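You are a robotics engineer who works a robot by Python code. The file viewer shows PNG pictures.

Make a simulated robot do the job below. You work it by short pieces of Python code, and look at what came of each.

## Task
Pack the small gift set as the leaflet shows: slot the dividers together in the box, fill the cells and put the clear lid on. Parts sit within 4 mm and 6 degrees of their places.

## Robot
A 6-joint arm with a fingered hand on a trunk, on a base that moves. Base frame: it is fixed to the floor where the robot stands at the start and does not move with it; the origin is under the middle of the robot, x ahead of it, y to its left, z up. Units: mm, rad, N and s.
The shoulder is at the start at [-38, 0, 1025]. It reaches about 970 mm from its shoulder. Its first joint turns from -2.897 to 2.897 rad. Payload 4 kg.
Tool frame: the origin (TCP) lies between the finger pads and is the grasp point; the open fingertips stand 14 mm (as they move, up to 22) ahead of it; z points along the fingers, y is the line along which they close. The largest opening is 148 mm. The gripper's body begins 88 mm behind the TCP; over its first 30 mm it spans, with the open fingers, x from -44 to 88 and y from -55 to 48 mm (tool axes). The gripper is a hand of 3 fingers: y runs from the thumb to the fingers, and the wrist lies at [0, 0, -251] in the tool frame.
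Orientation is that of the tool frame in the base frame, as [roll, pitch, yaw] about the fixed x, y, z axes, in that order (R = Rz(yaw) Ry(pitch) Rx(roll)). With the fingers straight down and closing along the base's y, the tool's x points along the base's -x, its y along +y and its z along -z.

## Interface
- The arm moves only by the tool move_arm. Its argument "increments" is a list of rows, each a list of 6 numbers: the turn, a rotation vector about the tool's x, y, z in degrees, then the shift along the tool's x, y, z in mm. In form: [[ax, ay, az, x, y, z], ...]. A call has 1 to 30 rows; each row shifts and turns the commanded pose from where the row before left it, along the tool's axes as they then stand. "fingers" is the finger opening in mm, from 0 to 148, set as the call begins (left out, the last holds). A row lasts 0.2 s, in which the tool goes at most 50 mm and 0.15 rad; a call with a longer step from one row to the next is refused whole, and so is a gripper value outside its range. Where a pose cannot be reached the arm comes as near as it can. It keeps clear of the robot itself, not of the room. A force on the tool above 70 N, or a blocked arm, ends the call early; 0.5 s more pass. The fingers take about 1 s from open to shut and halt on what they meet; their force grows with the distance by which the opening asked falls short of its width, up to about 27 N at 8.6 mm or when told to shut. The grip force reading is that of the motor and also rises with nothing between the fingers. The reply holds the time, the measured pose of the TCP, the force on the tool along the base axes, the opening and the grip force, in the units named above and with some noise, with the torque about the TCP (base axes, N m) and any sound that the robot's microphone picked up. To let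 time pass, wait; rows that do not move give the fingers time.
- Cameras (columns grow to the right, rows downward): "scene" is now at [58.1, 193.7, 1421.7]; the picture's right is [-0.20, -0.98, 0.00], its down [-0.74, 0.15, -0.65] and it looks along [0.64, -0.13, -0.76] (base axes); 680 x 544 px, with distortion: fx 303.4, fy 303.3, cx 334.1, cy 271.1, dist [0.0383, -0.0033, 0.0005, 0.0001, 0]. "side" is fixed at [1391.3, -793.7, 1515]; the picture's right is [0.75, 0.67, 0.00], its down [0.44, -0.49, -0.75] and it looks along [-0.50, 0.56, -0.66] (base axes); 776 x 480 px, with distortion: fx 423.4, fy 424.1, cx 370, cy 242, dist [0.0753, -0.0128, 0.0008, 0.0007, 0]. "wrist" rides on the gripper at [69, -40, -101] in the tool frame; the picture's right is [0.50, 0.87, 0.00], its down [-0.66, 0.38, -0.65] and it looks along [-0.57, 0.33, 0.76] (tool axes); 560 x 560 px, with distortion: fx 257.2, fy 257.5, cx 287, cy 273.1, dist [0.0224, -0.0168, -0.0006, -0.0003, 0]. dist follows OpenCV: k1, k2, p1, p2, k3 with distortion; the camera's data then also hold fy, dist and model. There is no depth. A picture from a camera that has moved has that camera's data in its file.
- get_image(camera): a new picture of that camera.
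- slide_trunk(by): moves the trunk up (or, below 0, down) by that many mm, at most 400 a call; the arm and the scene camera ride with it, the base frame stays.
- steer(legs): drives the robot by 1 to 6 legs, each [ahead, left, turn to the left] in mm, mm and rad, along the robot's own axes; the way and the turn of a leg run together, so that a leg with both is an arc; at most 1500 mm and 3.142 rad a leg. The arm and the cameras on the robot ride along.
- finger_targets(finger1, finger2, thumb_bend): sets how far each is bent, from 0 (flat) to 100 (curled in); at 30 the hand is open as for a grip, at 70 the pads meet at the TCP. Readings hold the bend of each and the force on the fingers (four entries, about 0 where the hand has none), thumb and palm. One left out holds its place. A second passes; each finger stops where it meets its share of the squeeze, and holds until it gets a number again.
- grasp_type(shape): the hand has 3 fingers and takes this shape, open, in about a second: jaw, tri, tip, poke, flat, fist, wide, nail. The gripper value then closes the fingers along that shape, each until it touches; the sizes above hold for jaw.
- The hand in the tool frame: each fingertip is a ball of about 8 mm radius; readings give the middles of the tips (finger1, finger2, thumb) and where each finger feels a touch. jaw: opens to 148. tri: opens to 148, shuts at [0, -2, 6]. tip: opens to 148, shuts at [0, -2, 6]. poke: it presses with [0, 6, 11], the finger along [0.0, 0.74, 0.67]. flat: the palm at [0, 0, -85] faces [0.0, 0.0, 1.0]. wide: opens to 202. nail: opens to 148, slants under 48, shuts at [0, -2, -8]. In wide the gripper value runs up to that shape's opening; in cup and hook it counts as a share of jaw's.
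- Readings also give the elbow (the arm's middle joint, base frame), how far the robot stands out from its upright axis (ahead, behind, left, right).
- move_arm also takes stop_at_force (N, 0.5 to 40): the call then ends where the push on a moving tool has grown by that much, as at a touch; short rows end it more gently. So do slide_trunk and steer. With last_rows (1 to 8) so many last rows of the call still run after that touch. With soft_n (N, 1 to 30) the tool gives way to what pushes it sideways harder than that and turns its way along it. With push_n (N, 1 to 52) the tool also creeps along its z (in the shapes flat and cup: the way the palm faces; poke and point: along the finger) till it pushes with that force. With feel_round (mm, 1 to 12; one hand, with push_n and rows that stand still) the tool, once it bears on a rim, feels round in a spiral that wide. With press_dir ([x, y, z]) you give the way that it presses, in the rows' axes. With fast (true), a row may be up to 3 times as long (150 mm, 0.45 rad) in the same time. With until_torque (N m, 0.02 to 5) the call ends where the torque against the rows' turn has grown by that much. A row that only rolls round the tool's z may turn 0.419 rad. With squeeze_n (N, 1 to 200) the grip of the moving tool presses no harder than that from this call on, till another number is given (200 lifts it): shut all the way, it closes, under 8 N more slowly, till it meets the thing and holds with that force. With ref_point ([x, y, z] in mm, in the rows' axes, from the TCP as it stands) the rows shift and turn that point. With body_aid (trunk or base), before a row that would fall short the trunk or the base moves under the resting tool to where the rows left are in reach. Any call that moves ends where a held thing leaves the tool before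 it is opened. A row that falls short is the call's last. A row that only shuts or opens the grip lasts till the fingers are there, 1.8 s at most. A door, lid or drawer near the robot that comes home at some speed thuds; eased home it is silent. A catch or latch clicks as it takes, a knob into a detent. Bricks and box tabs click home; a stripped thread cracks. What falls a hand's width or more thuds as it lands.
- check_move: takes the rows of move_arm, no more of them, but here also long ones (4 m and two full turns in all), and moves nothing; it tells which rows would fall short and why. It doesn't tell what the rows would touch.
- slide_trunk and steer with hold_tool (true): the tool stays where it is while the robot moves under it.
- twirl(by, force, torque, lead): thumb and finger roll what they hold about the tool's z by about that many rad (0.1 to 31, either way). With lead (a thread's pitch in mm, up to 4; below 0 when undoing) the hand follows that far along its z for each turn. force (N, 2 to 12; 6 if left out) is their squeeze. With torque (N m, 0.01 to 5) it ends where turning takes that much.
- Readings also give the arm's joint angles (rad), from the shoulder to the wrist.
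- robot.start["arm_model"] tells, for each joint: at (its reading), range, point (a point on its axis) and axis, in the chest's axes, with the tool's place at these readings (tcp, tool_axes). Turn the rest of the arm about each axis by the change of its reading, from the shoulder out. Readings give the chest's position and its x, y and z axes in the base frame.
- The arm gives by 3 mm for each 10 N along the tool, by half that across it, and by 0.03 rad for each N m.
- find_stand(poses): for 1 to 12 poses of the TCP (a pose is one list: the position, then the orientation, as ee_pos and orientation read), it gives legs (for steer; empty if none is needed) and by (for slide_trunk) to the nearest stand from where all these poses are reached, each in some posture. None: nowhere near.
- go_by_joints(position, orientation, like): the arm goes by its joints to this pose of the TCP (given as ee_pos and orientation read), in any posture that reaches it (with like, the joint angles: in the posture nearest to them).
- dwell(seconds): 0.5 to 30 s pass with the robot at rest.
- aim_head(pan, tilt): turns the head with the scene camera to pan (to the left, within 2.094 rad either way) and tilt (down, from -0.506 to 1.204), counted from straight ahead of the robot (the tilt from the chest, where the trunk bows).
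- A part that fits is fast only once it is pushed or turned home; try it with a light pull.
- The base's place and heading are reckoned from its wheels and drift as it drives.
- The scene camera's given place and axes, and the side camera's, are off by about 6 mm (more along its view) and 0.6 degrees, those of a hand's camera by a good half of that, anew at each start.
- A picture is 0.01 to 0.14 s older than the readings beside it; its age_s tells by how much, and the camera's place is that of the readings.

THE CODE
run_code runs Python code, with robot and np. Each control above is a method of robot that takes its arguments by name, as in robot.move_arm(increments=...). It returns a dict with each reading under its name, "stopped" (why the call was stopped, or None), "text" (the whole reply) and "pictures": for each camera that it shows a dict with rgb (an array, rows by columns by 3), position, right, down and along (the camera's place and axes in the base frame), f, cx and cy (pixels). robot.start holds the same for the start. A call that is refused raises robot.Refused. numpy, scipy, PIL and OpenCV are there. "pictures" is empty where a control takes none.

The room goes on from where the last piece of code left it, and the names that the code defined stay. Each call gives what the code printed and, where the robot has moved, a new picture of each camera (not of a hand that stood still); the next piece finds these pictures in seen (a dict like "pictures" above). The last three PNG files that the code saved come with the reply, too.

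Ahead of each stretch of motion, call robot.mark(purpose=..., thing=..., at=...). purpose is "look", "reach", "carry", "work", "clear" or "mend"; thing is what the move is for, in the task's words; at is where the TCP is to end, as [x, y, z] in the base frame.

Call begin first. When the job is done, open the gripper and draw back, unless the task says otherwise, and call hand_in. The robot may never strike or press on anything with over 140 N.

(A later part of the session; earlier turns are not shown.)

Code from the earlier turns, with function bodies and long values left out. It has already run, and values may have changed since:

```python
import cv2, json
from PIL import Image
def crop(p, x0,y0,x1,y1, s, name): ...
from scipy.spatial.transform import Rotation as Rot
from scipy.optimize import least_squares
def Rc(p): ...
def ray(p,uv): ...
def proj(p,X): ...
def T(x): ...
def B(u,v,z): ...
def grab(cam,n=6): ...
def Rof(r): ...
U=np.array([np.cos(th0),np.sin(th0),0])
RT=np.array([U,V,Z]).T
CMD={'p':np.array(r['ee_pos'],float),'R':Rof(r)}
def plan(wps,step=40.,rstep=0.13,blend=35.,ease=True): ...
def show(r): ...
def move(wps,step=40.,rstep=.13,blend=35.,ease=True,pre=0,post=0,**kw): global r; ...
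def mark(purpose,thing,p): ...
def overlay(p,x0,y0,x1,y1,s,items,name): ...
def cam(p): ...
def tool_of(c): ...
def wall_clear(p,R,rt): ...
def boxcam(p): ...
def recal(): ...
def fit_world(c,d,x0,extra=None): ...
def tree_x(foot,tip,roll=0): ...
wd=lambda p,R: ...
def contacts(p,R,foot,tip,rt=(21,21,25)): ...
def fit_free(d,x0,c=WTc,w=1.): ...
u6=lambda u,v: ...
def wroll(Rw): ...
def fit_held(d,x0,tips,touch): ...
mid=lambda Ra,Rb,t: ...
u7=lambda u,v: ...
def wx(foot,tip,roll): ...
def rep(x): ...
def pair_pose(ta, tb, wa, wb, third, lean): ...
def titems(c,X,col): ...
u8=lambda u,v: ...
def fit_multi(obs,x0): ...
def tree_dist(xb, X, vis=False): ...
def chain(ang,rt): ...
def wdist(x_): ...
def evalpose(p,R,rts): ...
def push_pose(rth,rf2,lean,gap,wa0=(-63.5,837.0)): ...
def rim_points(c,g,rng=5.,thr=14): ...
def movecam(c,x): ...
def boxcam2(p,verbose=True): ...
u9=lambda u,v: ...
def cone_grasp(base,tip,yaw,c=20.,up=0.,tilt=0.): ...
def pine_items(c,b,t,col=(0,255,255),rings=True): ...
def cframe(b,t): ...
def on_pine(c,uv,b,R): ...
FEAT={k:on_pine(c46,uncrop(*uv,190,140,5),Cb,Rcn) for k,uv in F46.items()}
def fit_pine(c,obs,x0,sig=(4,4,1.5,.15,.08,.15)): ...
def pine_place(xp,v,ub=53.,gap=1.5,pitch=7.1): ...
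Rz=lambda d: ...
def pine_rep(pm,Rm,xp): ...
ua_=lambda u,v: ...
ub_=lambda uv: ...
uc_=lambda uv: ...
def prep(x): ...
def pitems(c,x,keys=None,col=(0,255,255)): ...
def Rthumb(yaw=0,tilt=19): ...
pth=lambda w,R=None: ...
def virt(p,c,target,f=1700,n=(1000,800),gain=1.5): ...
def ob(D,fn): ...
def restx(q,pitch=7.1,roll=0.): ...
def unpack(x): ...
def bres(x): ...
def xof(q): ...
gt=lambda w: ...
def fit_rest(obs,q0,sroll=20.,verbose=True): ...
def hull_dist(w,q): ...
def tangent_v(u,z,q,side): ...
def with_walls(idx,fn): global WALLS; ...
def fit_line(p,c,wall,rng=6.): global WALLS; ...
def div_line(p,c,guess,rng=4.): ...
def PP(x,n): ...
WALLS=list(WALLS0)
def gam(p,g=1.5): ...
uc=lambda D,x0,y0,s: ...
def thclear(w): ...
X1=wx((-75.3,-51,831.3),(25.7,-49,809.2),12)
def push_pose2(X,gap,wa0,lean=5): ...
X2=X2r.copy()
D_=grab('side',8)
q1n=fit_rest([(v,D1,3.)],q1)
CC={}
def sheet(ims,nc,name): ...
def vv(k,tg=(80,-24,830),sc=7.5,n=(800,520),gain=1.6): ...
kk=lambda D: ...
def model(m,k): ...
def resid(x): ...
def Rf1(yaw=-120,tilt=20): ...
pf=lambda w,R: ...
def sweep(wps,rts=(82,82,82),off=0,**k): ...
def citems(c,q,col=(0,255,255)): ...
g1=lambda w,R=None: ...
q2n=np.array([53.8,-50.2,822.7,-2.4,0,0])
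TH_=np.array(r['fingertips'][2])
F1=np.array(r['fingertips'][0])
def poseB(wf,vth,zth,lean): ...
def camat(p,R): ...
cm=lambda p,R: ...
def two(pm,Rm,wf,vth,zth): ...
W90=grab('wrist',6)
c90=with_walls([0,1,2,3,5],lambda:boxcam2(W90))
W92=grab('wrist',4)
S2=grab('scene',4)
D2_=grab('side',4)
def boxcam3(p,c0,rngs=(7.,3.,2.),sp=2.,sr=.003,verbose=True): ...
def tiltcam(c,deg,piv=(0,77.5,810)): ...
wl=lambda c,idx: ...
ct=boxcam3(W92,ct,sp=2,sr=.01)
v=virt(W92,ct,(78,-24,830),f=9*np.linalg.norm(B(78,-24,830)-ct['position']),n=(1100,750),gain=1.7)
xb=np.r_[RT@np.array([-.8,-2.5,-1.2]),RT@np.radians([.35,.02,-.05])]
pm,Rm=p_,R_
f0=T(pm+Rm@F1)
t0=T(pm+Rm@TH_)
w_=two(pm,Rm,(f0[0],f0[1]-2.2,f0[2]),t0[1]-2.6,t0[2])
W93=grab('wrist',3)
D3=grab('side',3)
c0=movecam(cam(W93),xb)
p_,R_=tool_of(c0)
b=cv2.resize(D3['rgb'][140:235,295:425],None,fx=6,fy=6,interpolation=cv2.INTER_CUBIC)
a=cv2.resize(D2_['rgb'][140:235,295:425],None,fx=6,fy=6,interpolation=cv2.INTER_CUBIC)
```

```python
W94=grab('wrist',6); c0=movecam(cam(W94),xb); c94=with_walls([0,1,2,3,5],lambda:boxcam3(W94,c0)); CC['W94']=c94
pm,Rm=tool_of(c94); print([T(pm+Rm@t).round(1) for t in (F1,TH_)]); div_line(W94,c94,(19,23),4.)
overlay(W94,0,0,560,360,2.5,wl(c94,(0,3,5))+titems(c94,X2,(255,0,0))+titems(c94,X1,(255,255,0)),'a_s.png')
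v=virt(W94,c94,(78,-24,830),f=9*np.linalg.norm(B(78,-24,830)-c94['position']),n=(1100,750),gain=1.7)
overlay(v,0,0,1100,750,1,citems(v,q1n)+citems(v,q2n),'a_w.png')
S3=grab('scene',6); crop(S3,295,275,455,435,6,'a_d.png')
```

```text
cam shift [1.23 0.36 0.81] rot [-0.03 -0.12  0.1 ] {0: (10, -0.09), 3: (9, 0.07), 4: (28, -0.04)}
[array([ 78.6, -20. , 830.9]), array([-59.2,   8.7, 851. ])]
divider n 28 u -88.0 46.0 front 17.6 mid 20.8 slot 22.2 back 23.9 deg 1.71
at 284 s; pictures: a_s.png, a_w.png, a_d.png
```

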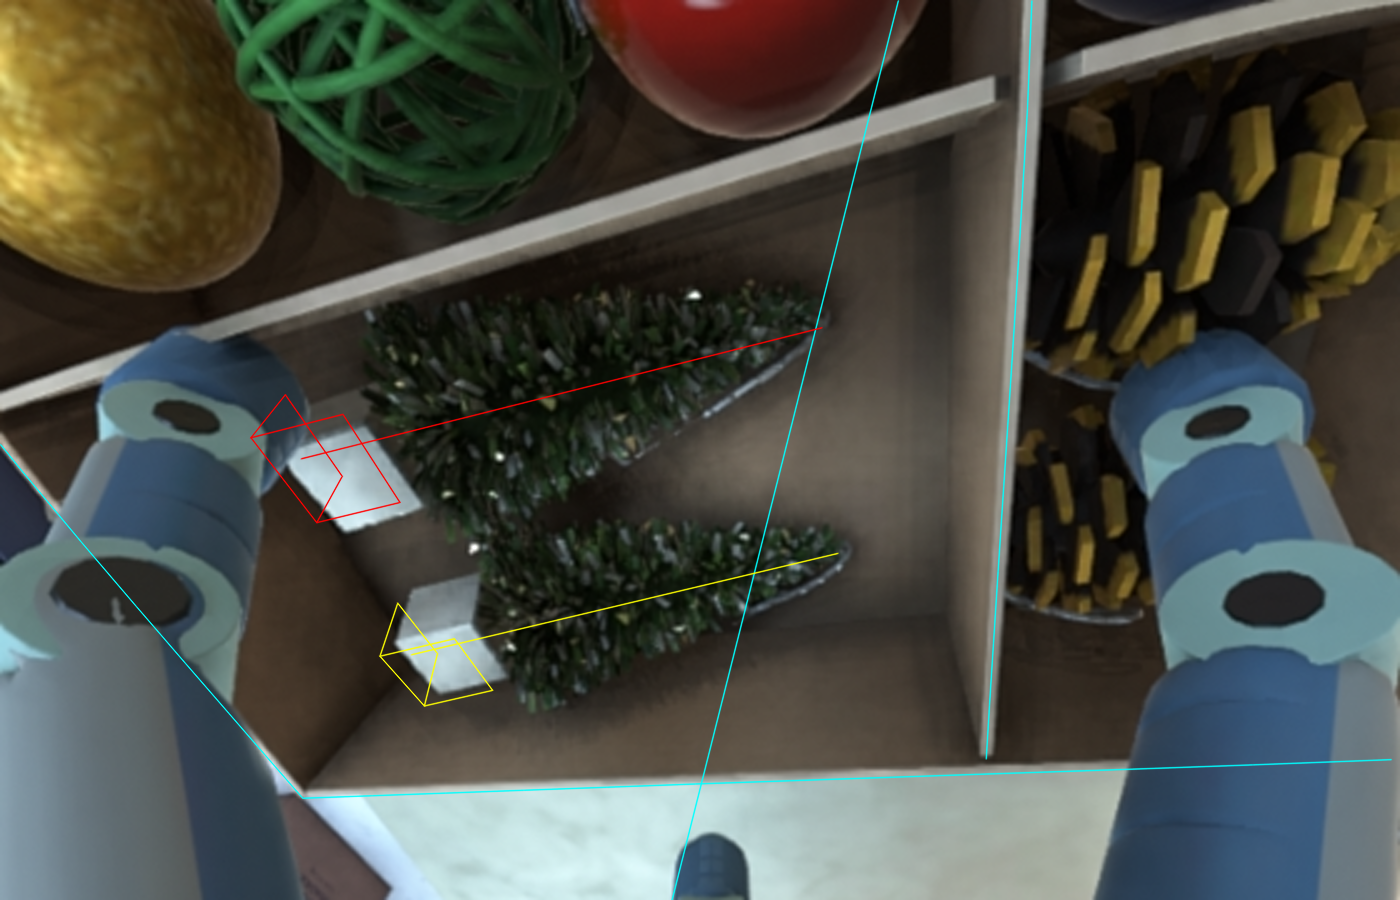

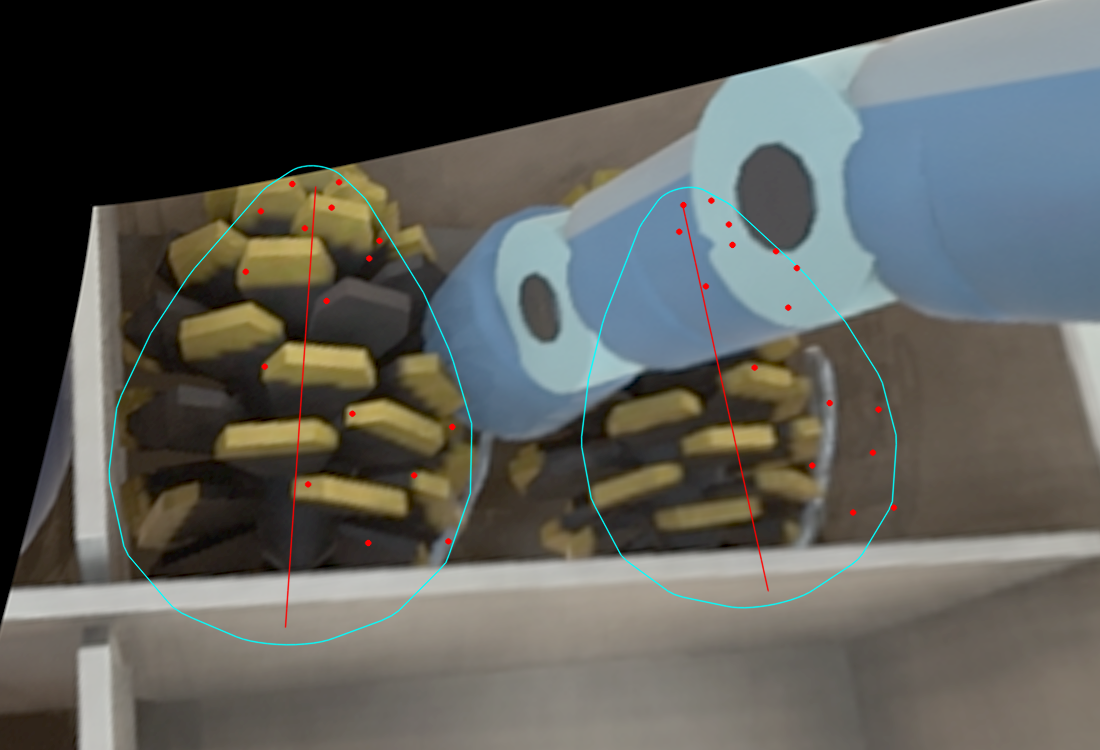

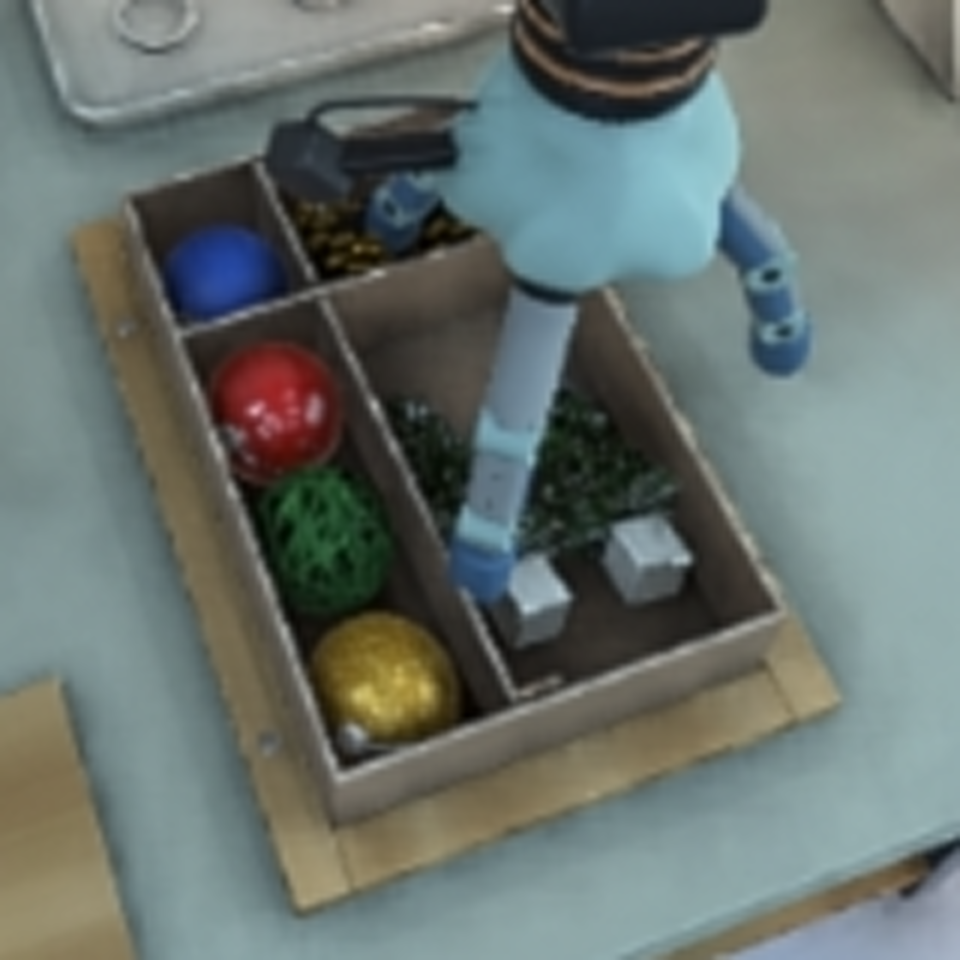

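```python
def fit_free(v,D,q0,sg=3.):
    def f(q):
        b,R=restx(q[:4],7.1+q[4],q[5]); return np.r_[((proj(v,b+np.array([FEAT[k] for k in D])@R.T)-np.array(list(D.values()),float))/sg).ravel(),(q[2]-q0[2])/5,q[4]/8]
    s=least_squares(f,np.array(q0,float),loss='soft_l1'); q=s.x; b,R=restx(q[:4],7.1+q[4],q[5]); sd=np.sqrt(np.diag(np.linalg.inv(s.jac.T@s.jac)))
    print('rms',np.sqrt(np.mean(s.fun**2)).round(2),'base',T(b),'mid',T(b+R[:,0]*28),'yaw',q[3].round(1),'dpitch',q[4].round(1),'roll',q[5].round(1),'sd',sd.round(1)); return q
v94=v
Da=dict(H=(207,250),I=(285,263),G=(335,220),F=(270,203),J=(231,331),K=(320,366),L=(276,438),b=(396,425),a=(350,495),f=(430,380),c=(432,490))
qa=fit_free(v94,Da,[54,5,828,-5,0,-12])
v90=virt(W90,c90,(78,-24,830),f=9*np.linalg.norm(B(78,-24,830)-c90['position']),n=(1100,750),gain=1.7)
qb=fit_free(v90,dict(H=(250,277),I=(325,310),G=(371,268),J=(268,373),K=(348,424),L=(300,492),b=(410,490),a=(358,551),f=(436,438),c=(428,548)),q1n)
q2r=fit_rest([(v94,dict(K=(654,411),L=(636,485),b=(729,438),a=(708,513),f=(758,380),c=(787,483)),3.)],[54,-42,823,-2,0,-28])
overlay(v94,0,0,1100,750,1,citems(v94,qa)+citems(v94,q2r),'a_w.png')
```

```text
rms 0.7 base [ 56.27   5.8  825.55] mid [ 83.62   3.3  820.12] yaw -5.2 dpitch 4.1 roll -8.7 sd [0.7 0.4 1.7 0.7 1.3 1.6]
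rms 0.82 base [ 54.3    6.29 819.27] mid [ 81.74   2.36 815.35] yaw -8.1 dpitch 1.0 roll 3.8 sd [0.5 0.4 1.4 0.8 1.5 1.9]
rms 0.37 base [ 53.35 -38.72 822.94] mid [ 81.13 -38.42 819.48] yaw 0.6 dpitch -0.0 roll -33.8
at 284 s; pictures: a_w.png
```

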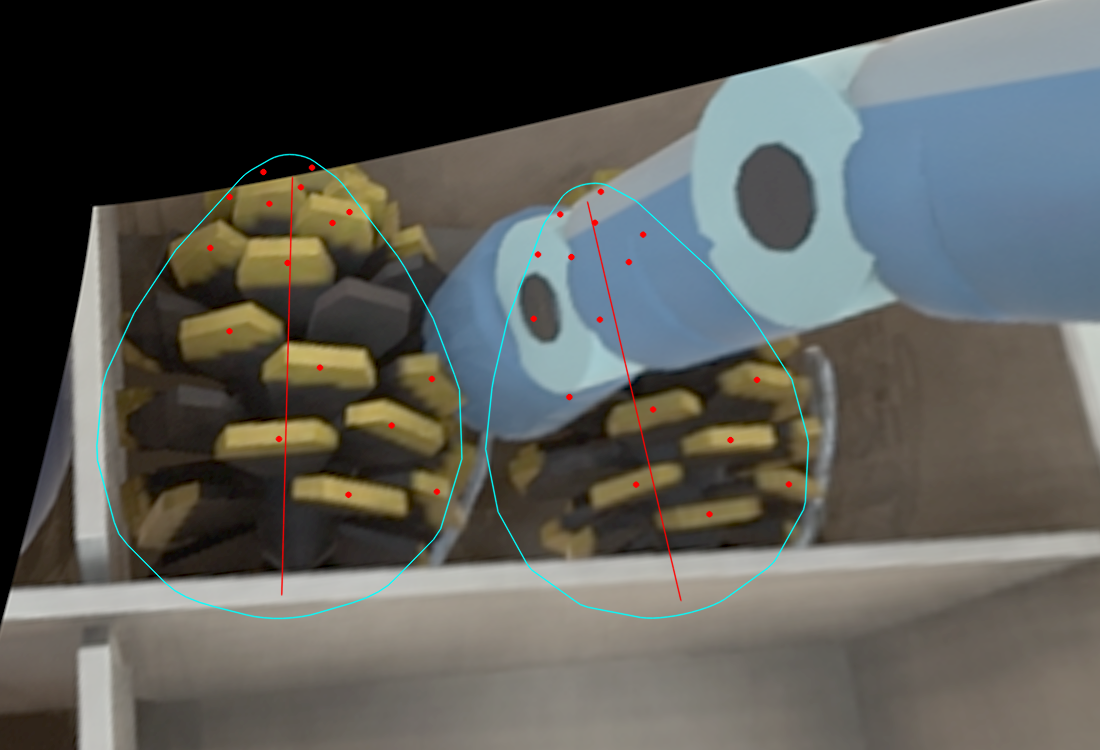

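```python
w0=two(pm,Rm,(78.6,-22.5,831.6),8.9,851.3)
wps=[two(pm,Rm,(79.5,-29,836),9.6,852),two(pm,Rm,(80,-38,839.3),10.9,852)]
mark('mend','pine cones',wps[-1][0])
rows0,p_,R_=plan([w0],.4,.005,0,False); Cs=dict(CMD); CMD['p'],CMD['R']=p_,R_
rows1,p_,R_=plan(wps,1.3,.016,1,False); CMD['p'],CMD['R']=p_,R_; print(len(rows0),len(rows1))
r=robot.move_arm(increments=rows0+rows1+[[0.]*6]*2); show(r)
W95=grab('wrist',6); c0=movecam(cam(W95),xb); c95=with_walls([0,1,2,3,5],lambda:boxcam3(W95,c0)); CC['W95']=c95
pm,Rm=tool_of(c95); print([T(pm+Rm@t).round(1) for t in (F1,TH_)]); div_line(W95,c95,(20,22),4.)
overlay(W95,0,0,560,360,2.5,wl(c95,(0,3,5))+titems(c95,X2,(255,0,0))+titems(c95,X1,(255,255,0)),'a_s.png')
v=virt(W95,c95,(78,-24,830),f=9*np.linalg.norm(B(78,-24,830)-c95['position']),n=(1100,750),gain=1.7)
overlay(v,0,0,1100,750,1,citems(v,q1n)+citems(v,q2n),'a_w.png')
```

```text
4 9
t 286.9 tcp [ -0.34 -51.82 852.  ] err [-1.35  1.21 -2.29] rot err [-0.02, 0.3, 0.47] F [ 0.6  -0.61 -0.1 ] M [0.01, -0.0, -0.01] w 146.6 grip 0.1 [0.1, 0.0, 0.1, 0.0, 0.1, 0.0] tips [[70.5, 41.1, 5.1], [-70.6, 39.4, 6.3], [0.0, -81.9, 5.8]] j [-0.033, 0.19, 0.0, 2.145, 0.042, 0.707, 0.737] stopped None
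   > mean force: [0.34, -0.38, 0.15]
   > joints allow a turn about the tool's z of: [2.269, -3.665]
cam shift [2.55 1.44 1.46] rot [ 0.04 -0.19  0.39] {0: (12, -0.03), 3: (14, -0.06), 4: (25, -0.04)}
[array([ 81. , -36.1, 840.1]), array([-52.3,  11.5, 853.4])]
divider n 23 u -88.0 26.0 front 21.4 mid 22.1 slot 22.4 back 22.8 deg 0.39
at 287 s; pictures: scene, wrist, side, a_s.png, a_w.png
```

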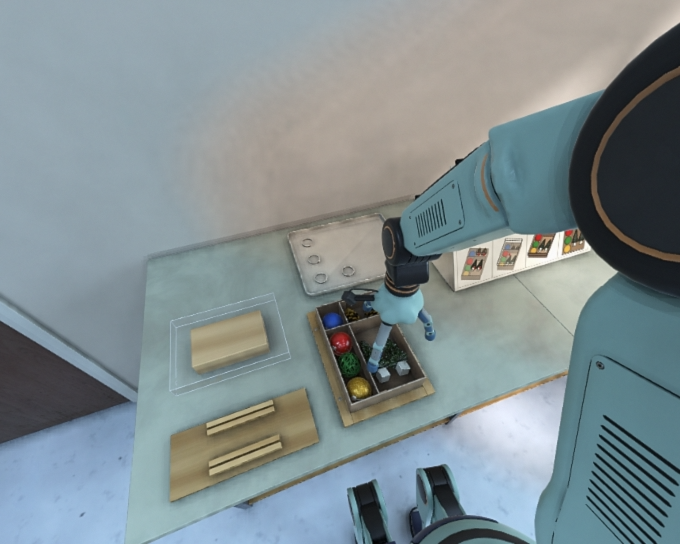

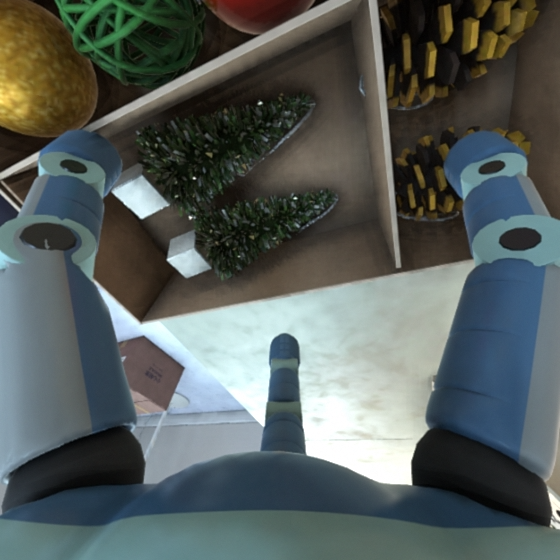

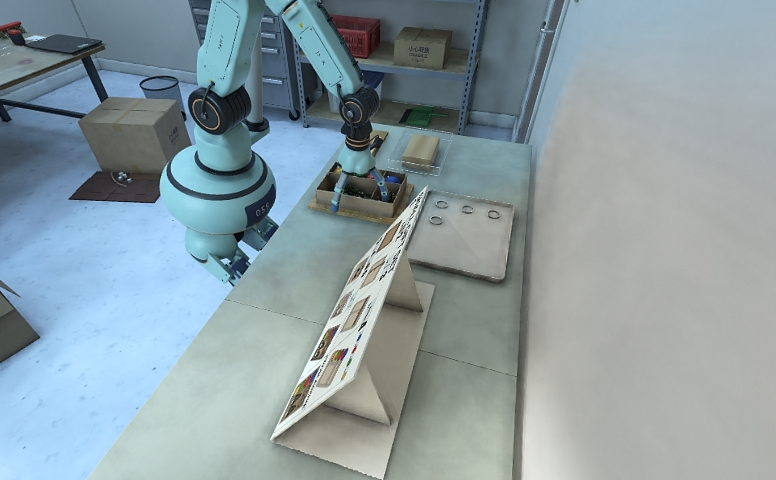

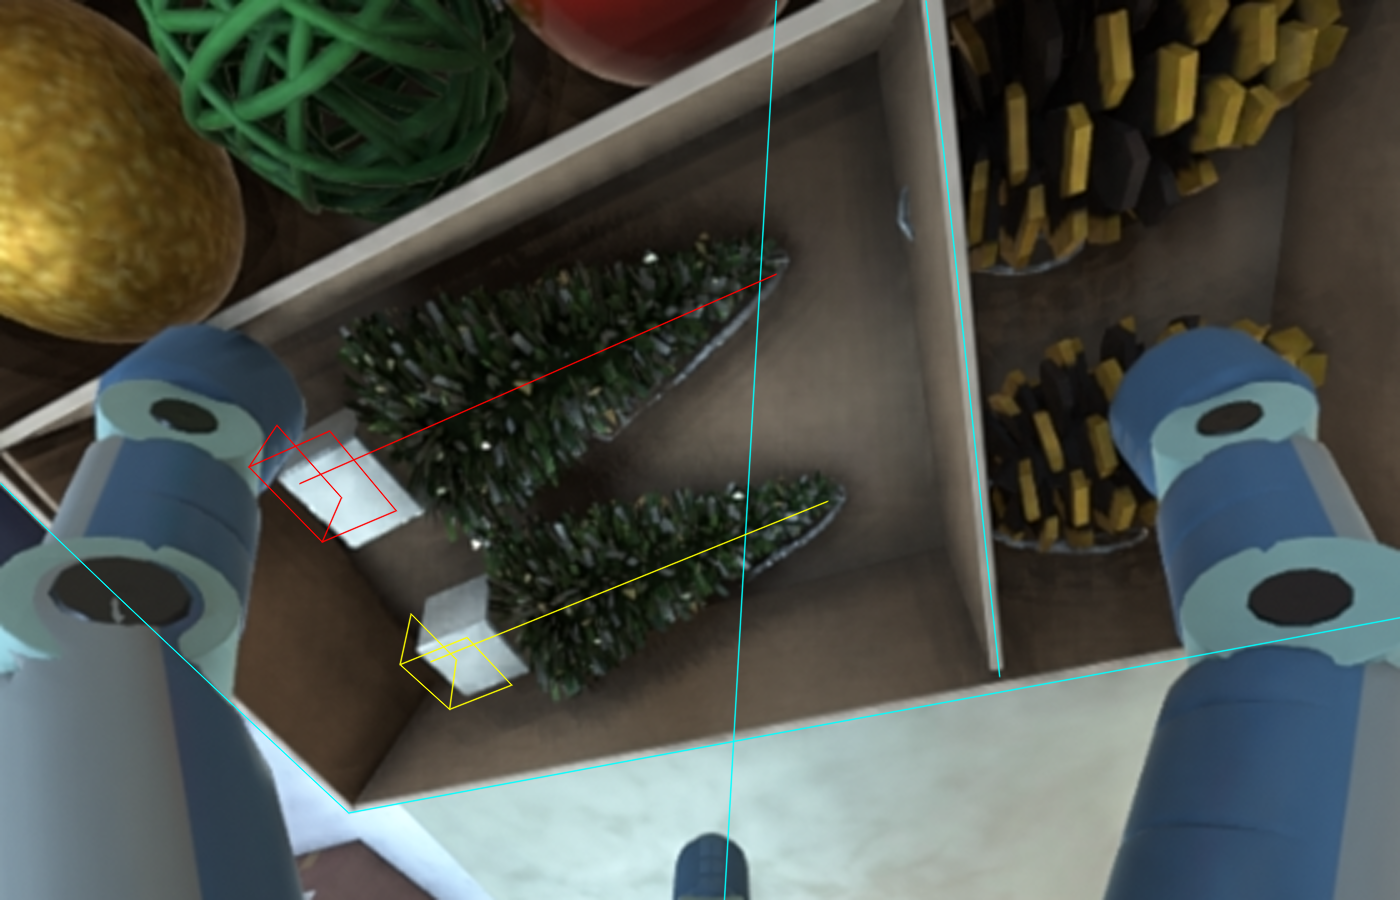

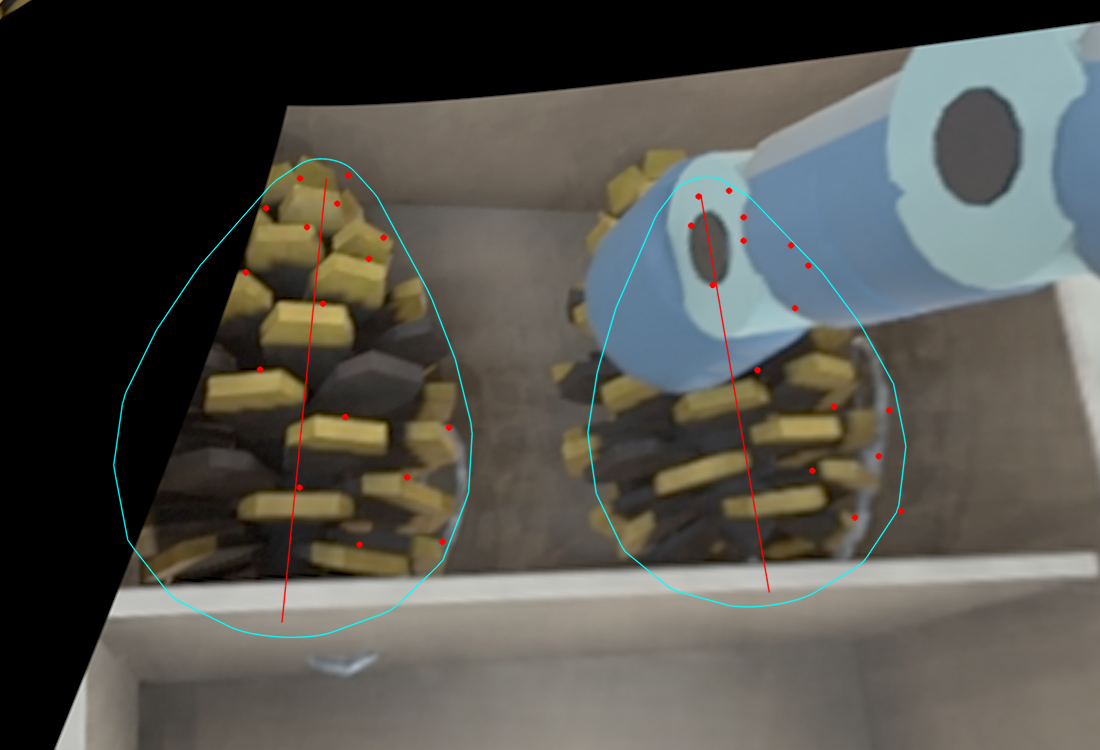

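```python
v95=v
q1b=fit_rest([(v95,dict(I=(306,323),G=(351,277),F=(284,243),C=(310,204),E=(362,238),J=(254,390),K=(337,433),L=(296,506),b=(408,493),a=(359,559),f=(432,440),c=(428,555)),3.)],q1n)
fit_free(v95,dict(I=(306,323),G=(351,277),F=(284,243),C=(310,204),E=(362,238),J=(254,390),K=(337,433),L=(296,506),b=(408,493),a=(359,559),f=(432,440),c=(428,555)),q1n)
q2r=fit_rest([(v95,dict(K=(721,401),L=(703,470),b=(797,429),a=(776,502),f=(822,371),c=(845,474),J=(630,391)),3.)],[54,-45,823,-2,0,-28])
overlay(v95,0,0,1100,750,1,citems(v95,q1b)+citems(v95,q2r),'a_w.png')
Q=fit_line(W95,c95,((50.5,73),(50.5,-72),853.3),5.); print(np.round(Q[::3,:2],1).tolist())
```

```text
rms 1.3 base [ 51.72   6.13 822.76] mid [ 79.52   4.37 819.89] yaw -3.6 dpitch -1.2 roll 3.5
rms 1.21 base [ 52.66   5.98 820.25] mid [ 80.55   4.24 818.47] yaw -3.6 dpitch -3.5 roll 3.8 sd [0.6 0.4 1.7 0.5 1.7 1.5]
rms 0.88 base [ 54.63 -46.52 823.08] mid [ 82.34 -45.03 819.38] yaw 3.1 dpitch 0.5 roll -29.4
[[51.3, 15.7], [51.2, 5.6], [51.0, -4.6], [50.9, -14.7], [50.8, -24.8], [50.7, -34.9], [50.5, -45.0], [50.4, -55.1], [50.3, -65.3]]
at 287 s; pictures: a_w.png
```

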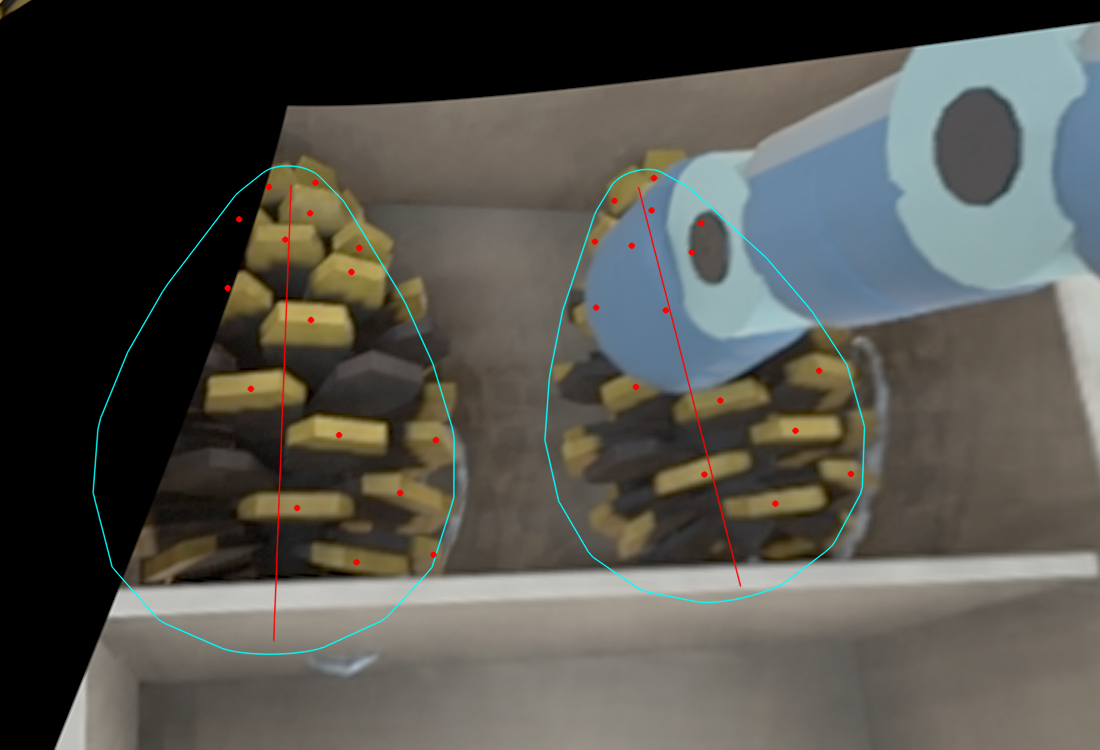

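```python
wps=[two(pm,Rm,(82.5,-29,838.5),10.3,853.5),two(pm,Rm,(84,-26,834),10.3,853.5)]
w1=two(pm,Rm,(84,-32.6,833.8),10.3,853.5)
mark('mend','right pine cone',w1[0])
rows0,p_,R_=plan(wps,3.5,.04,1.5,False); CMD['p'],CMD['R']=p_,R_
rows1,p_,R_=plan([w1],1.4,.017,1,False); CMD['p'],CMD['R']=p_,R_; print(len(rows0),len(rows1))
r=robot.move_arm(increments=rows0+rows1+[[0.]*6]*1); show(r)
W96=grab('wrist',4); c0=movecam(cam(W96),xb); c96=with_walls([0,1,2,3,5],lambda:boxcam3(W96,c0)); CC['W96']=c96
pm,Rm=tool_of(c96); print([T(pm+Rm@t).round(1) for t in (F1,TH_)]); div_line(W96,c96,(21,22),4.)
v=virt(W96,c96,(78,-24,830),f=9*np.linalg.norm(B(78,-24,830)-c96['position']),n=(1100,750),gain=1.7); v96=v
overlay(v,0,0,1100,750,1,citems(v,q1b)+citems(v,q2r),'a_w.png')
```

```text
3 3
t 288.7 tcp [  2.27 -50.93 850.1 ] err [-2.87  1.55 -0.94] rot err [-0.01, -0.21, 0.6] F [-0.29 -0.64 -0.6 ] M [0.01, -0.03, 0.03] w 146.6 grip 0.0 [0.2, 0.0, 0.0, 0.0, 0.1, 0.0] tips [[70.5, 41.1, 5.1], [-70.6, 39.4, 6.3], [0.0, -81.9, 5.8]] j [-0.024, 0.225, 0.0, 2.103, 0.061, 0.752, 0.681] stopped None
   > joints allow a turn about the tool's z of: [2.269, -3.665]
cam shift [2.26 1.66 1.11] rot [ 0.01 -0.16  0.41] {0: (11, 0.09), 3: (10, -0.03), 4: (26, -0.03)}
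[array([ 83.8, -32.4, 834.9]), array([-50.6,  10.1, 853.6])]
divider n 22 u -83.0 31.0 front 20.2 mid 21.0 slot 21.3 back 21.7 deg 0.4
at 289 s; pictures: scene, wrist, side, a_w.png
```

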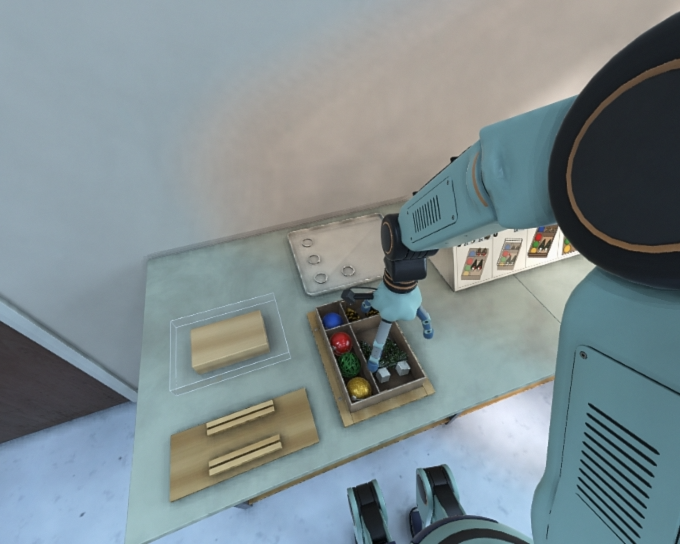

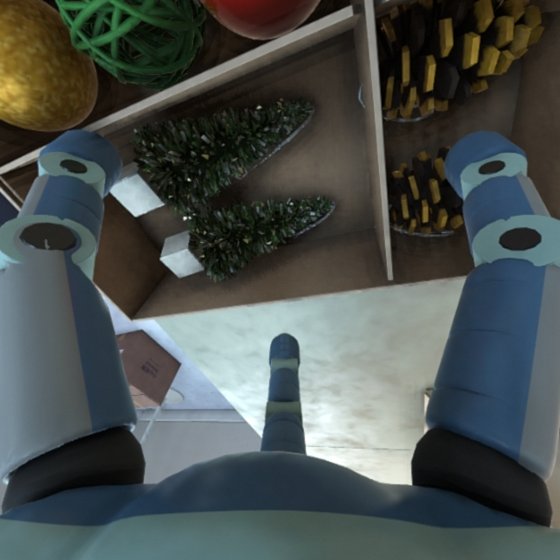

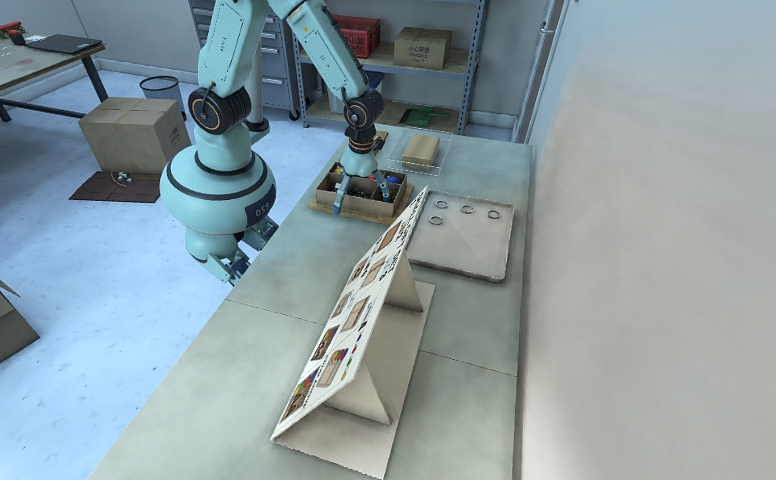

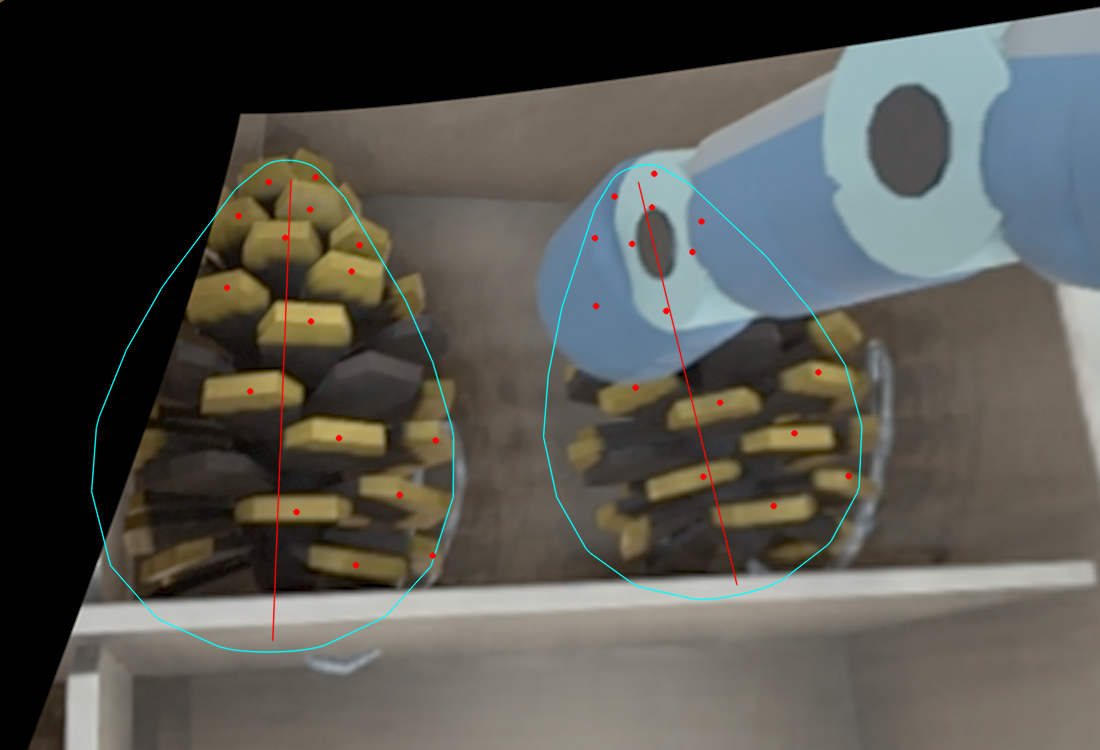

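```python
q2s=fit_rest([(v96,dict(K=(714,408),L=(693,481),b=(788,438),a=(763,511),f=(818,378),c=(840,482),J=(636,396)),3.)],q2r)
q1b=fit_rest([(v96,dict(I=(304,323),G=(347,277),F=(282,243),C=(310,204),E=(360,238),J=(252,392),K=(335,436),L=(293,510),b=(404,495),a=(356,563),f=(430,440),c=(428,555),H=(228,296)),3.)],q1b)
```

```text
rms 0.74 base [ 54.1  -46.6  822.65] mid [ 81.86 -46.58 818.98] yaw 0.0 dpitch 0.4 roll -35.2
rms 1.21 base [ 51.63   5.91 822.46] mid [ 79.38   4.16 819.2 ] yaw -3.6 dpitch -0.4 roll 1.9
at 289 s; pictures: none, as the robot has not moved
```

```python
def seq(parts,post=1,**kw):
    global r
    rows=[]
    for wps,step,rstep,blend in parts:
        rw,p_,R_=plan(wps,step,rstep,blend,False); CMD['p'],CMD['R']=p_,R_; rows+=rw
    r=robot.move_arm(increments=rows+[[0.]*6]*post,**kw); show(r)
    if r['stopped']: CMD['p'],CMD['R']=np.array(r['ee_pos'],float),Rof(r)
a_=[two(pm,Rm,(81.3,-31.8,834.6),10.1,853.6)]; b_=[two(pm,Rm,(81,-35.8,834.4),10.1,853.6)]
c_=[two(pm,Rm,(81,-31,840),10.1,854),two(pm,Rm,(80,-20,850),10,854.5),two(pm,Rm,(78,9.5,850),9.8,856)]
mark('mend','pine cones',c_[-1][0])
seq([(a_,2,.03,0),(b_,1.3,.016,0),(c_,7,.07,3)],post=2)
W97=grab('wrist',6); c0=movecam(cam(W97),xb); c97=with_walls([0,1,2,3,5],lambda:boxcam3(W97,c0)); CC['W97']=c97
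pm,Rm=tool_of(c97); print([T(pm+Rm@t).round(1) for t in (F1,TH_)]); dl=div_line(W97,c97,(21,22),4.)
v=virt(W97,c97,(78,-24,830),f=9*np.linalg.norm(B(78,-24,830)-c97['position']),n=(1100,750),gain=1.7); v97=v
overlay(v,0,0,1100,750,1,citems(v,q1b)+citems(v,q2s),'a_w.png')
```

```text
t 291.7 tcp [  5.84 -30.   857.6 ] err [-1.93  3.53 -0.88] rot err [-0.08, -0.17, 0.38] F [-0.06 -0.85 -0.1 ] M [-0.01, -0.02, -0.02] w 146.6 grip 0.2 [0.0, 0.0, 0.1, 0.0, 0.0, 0.0] tips [[70.5, 41.1, 5.1], [-70.6, 39.4, 6.3], [0.0, -81.9, 5.8]] j [-0.082, 0.173, 0.0, 2.154, 0.044, 0.677, 0.45] stopped None
   > mean force: [0.22, 0.12, -0.51]
   > joints allow a turn about the tool's z of: [2.443, -3.316]
cam shift [ 1.39 10.21  2.98] rot [-1.28  0.45  0.41] {0: (9, -0.06), 1: (1, -2.35), 3: (8, -0.21), 4: (38, -0.04)}
[array([ 77.6,  16. , 851.9]), array([-64.4,  17.6, 859.6])]
divider n 9 u -83.0 90.0 front 17.7 mid 18.1 slot 18.2 back 18.4 deg 0.2
at 292 s; pictures: scene, wrist, side, a_w.png
```

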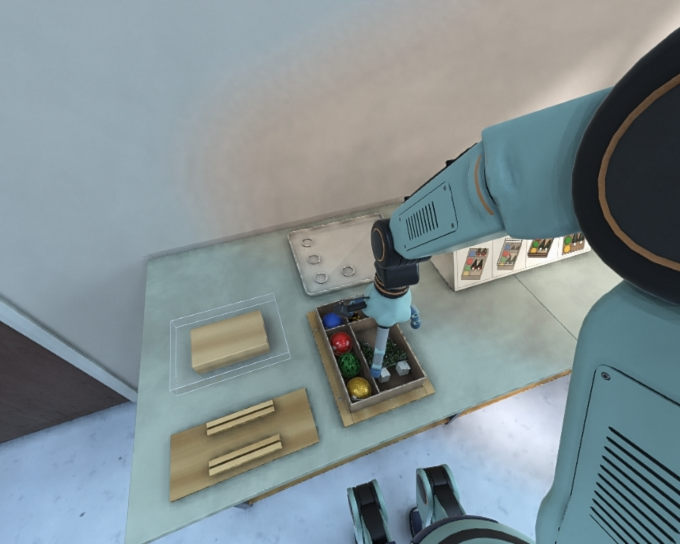

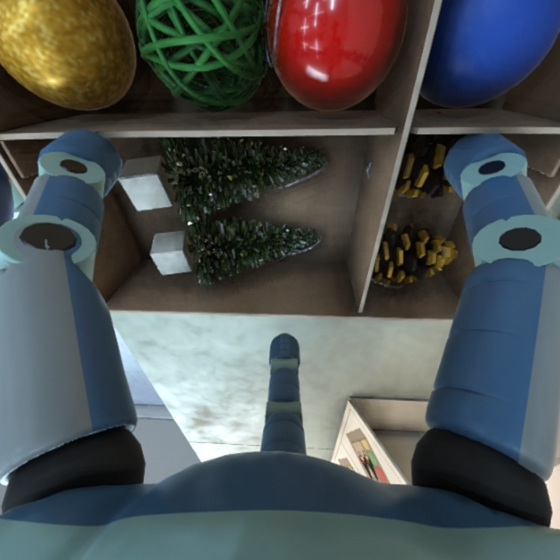

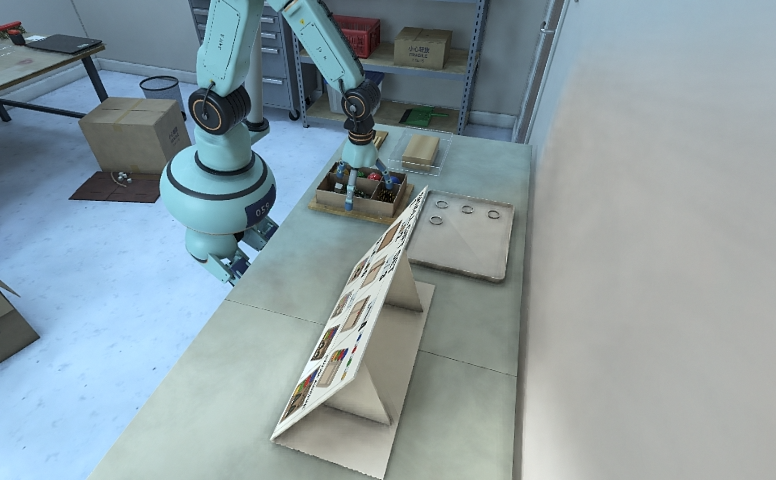

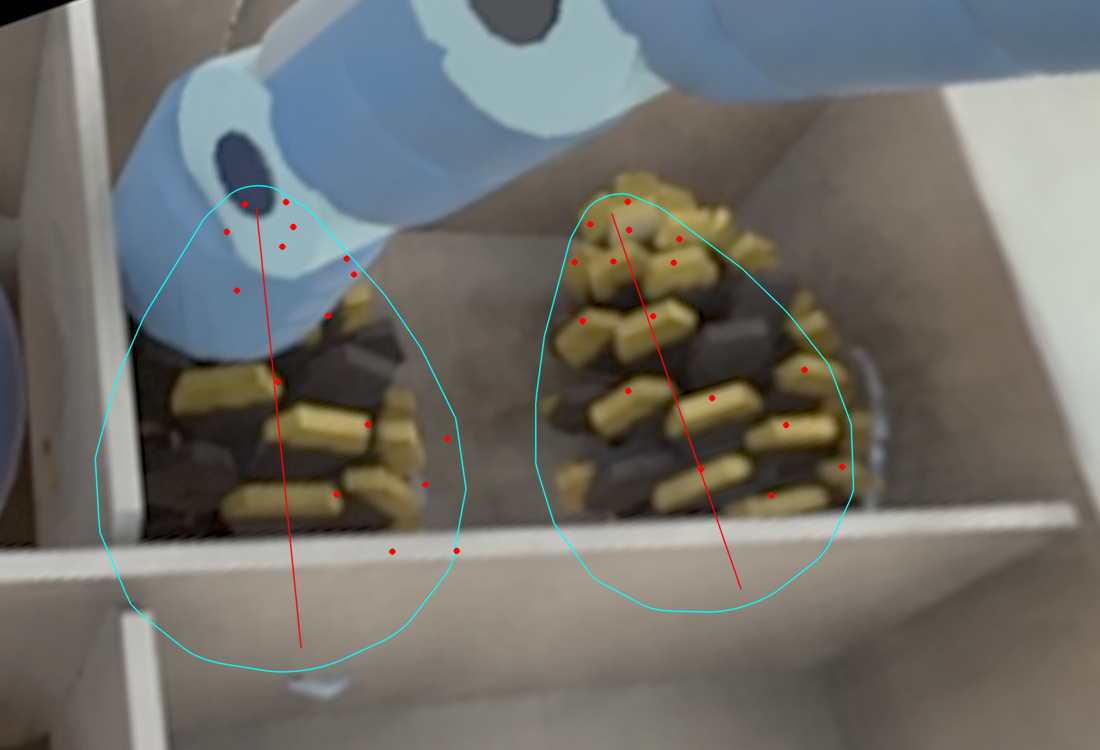

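```python
WALLS[4]=((-103,20.6),(110,21.9),853.3)
xb2=np.r_[RT@np.array([.5,-1.6,-.3]),RT@np.radians([.3,-.08,.1])]
c0=movecam(cam(W97),xb2); p_,R_=tool_of(c0); print([T(p_+R_@t).round(1) for t in (F1,TH_)])
c97=with_walls([0,3,4,5],lambda:boxcam3(W97,c0,rngs=(3.,2.))); CC['W97']=c97
pm,Rm=tool_of(c97); print([T(pm+Rm@t).round(1) for t in (F1,TH_)]); dl=div_line(W97,c97,(21,22),3.)
overlay(W97,0,40,560,360,2.5,wl(c97,(0,3,4,5))+titems(c97,X2,(255,0,0))+titems(c97,X1,(255,255,0)),'a_s.png')
v=virt(W97,c97,(78,-24,830),f=9*np.linalg.norm(B(78,-24,830)-c97['position']),n=(1100,750),gain=1.7); v97=v
overlay(v,0,0,1100,750,1,citems(v,q1b)+citems(v,q2s),'a_w.png')
```

```text
[array([ 78.4,   8.7, 849.8]), array([-63.6,  10.8, 856.1])]
cam shift [-0.18  0.99 -0.36] rot [-0.05 -0.1   0.44] {0: (4, -0.39), 1: (10, -0.06), 2: (38, 0.0), 3: (36, -0.04)}
[array([ 78.6,  10.1, 849.6]), array([-63.4,  11.1, 855.7])]
divider n 38 u -93.0 95.0 front 20.4 mid 21.2 slot 21.6 back 22.1 deg 0.46
at 292 s; pictures: a_s.png, a_w.png
```

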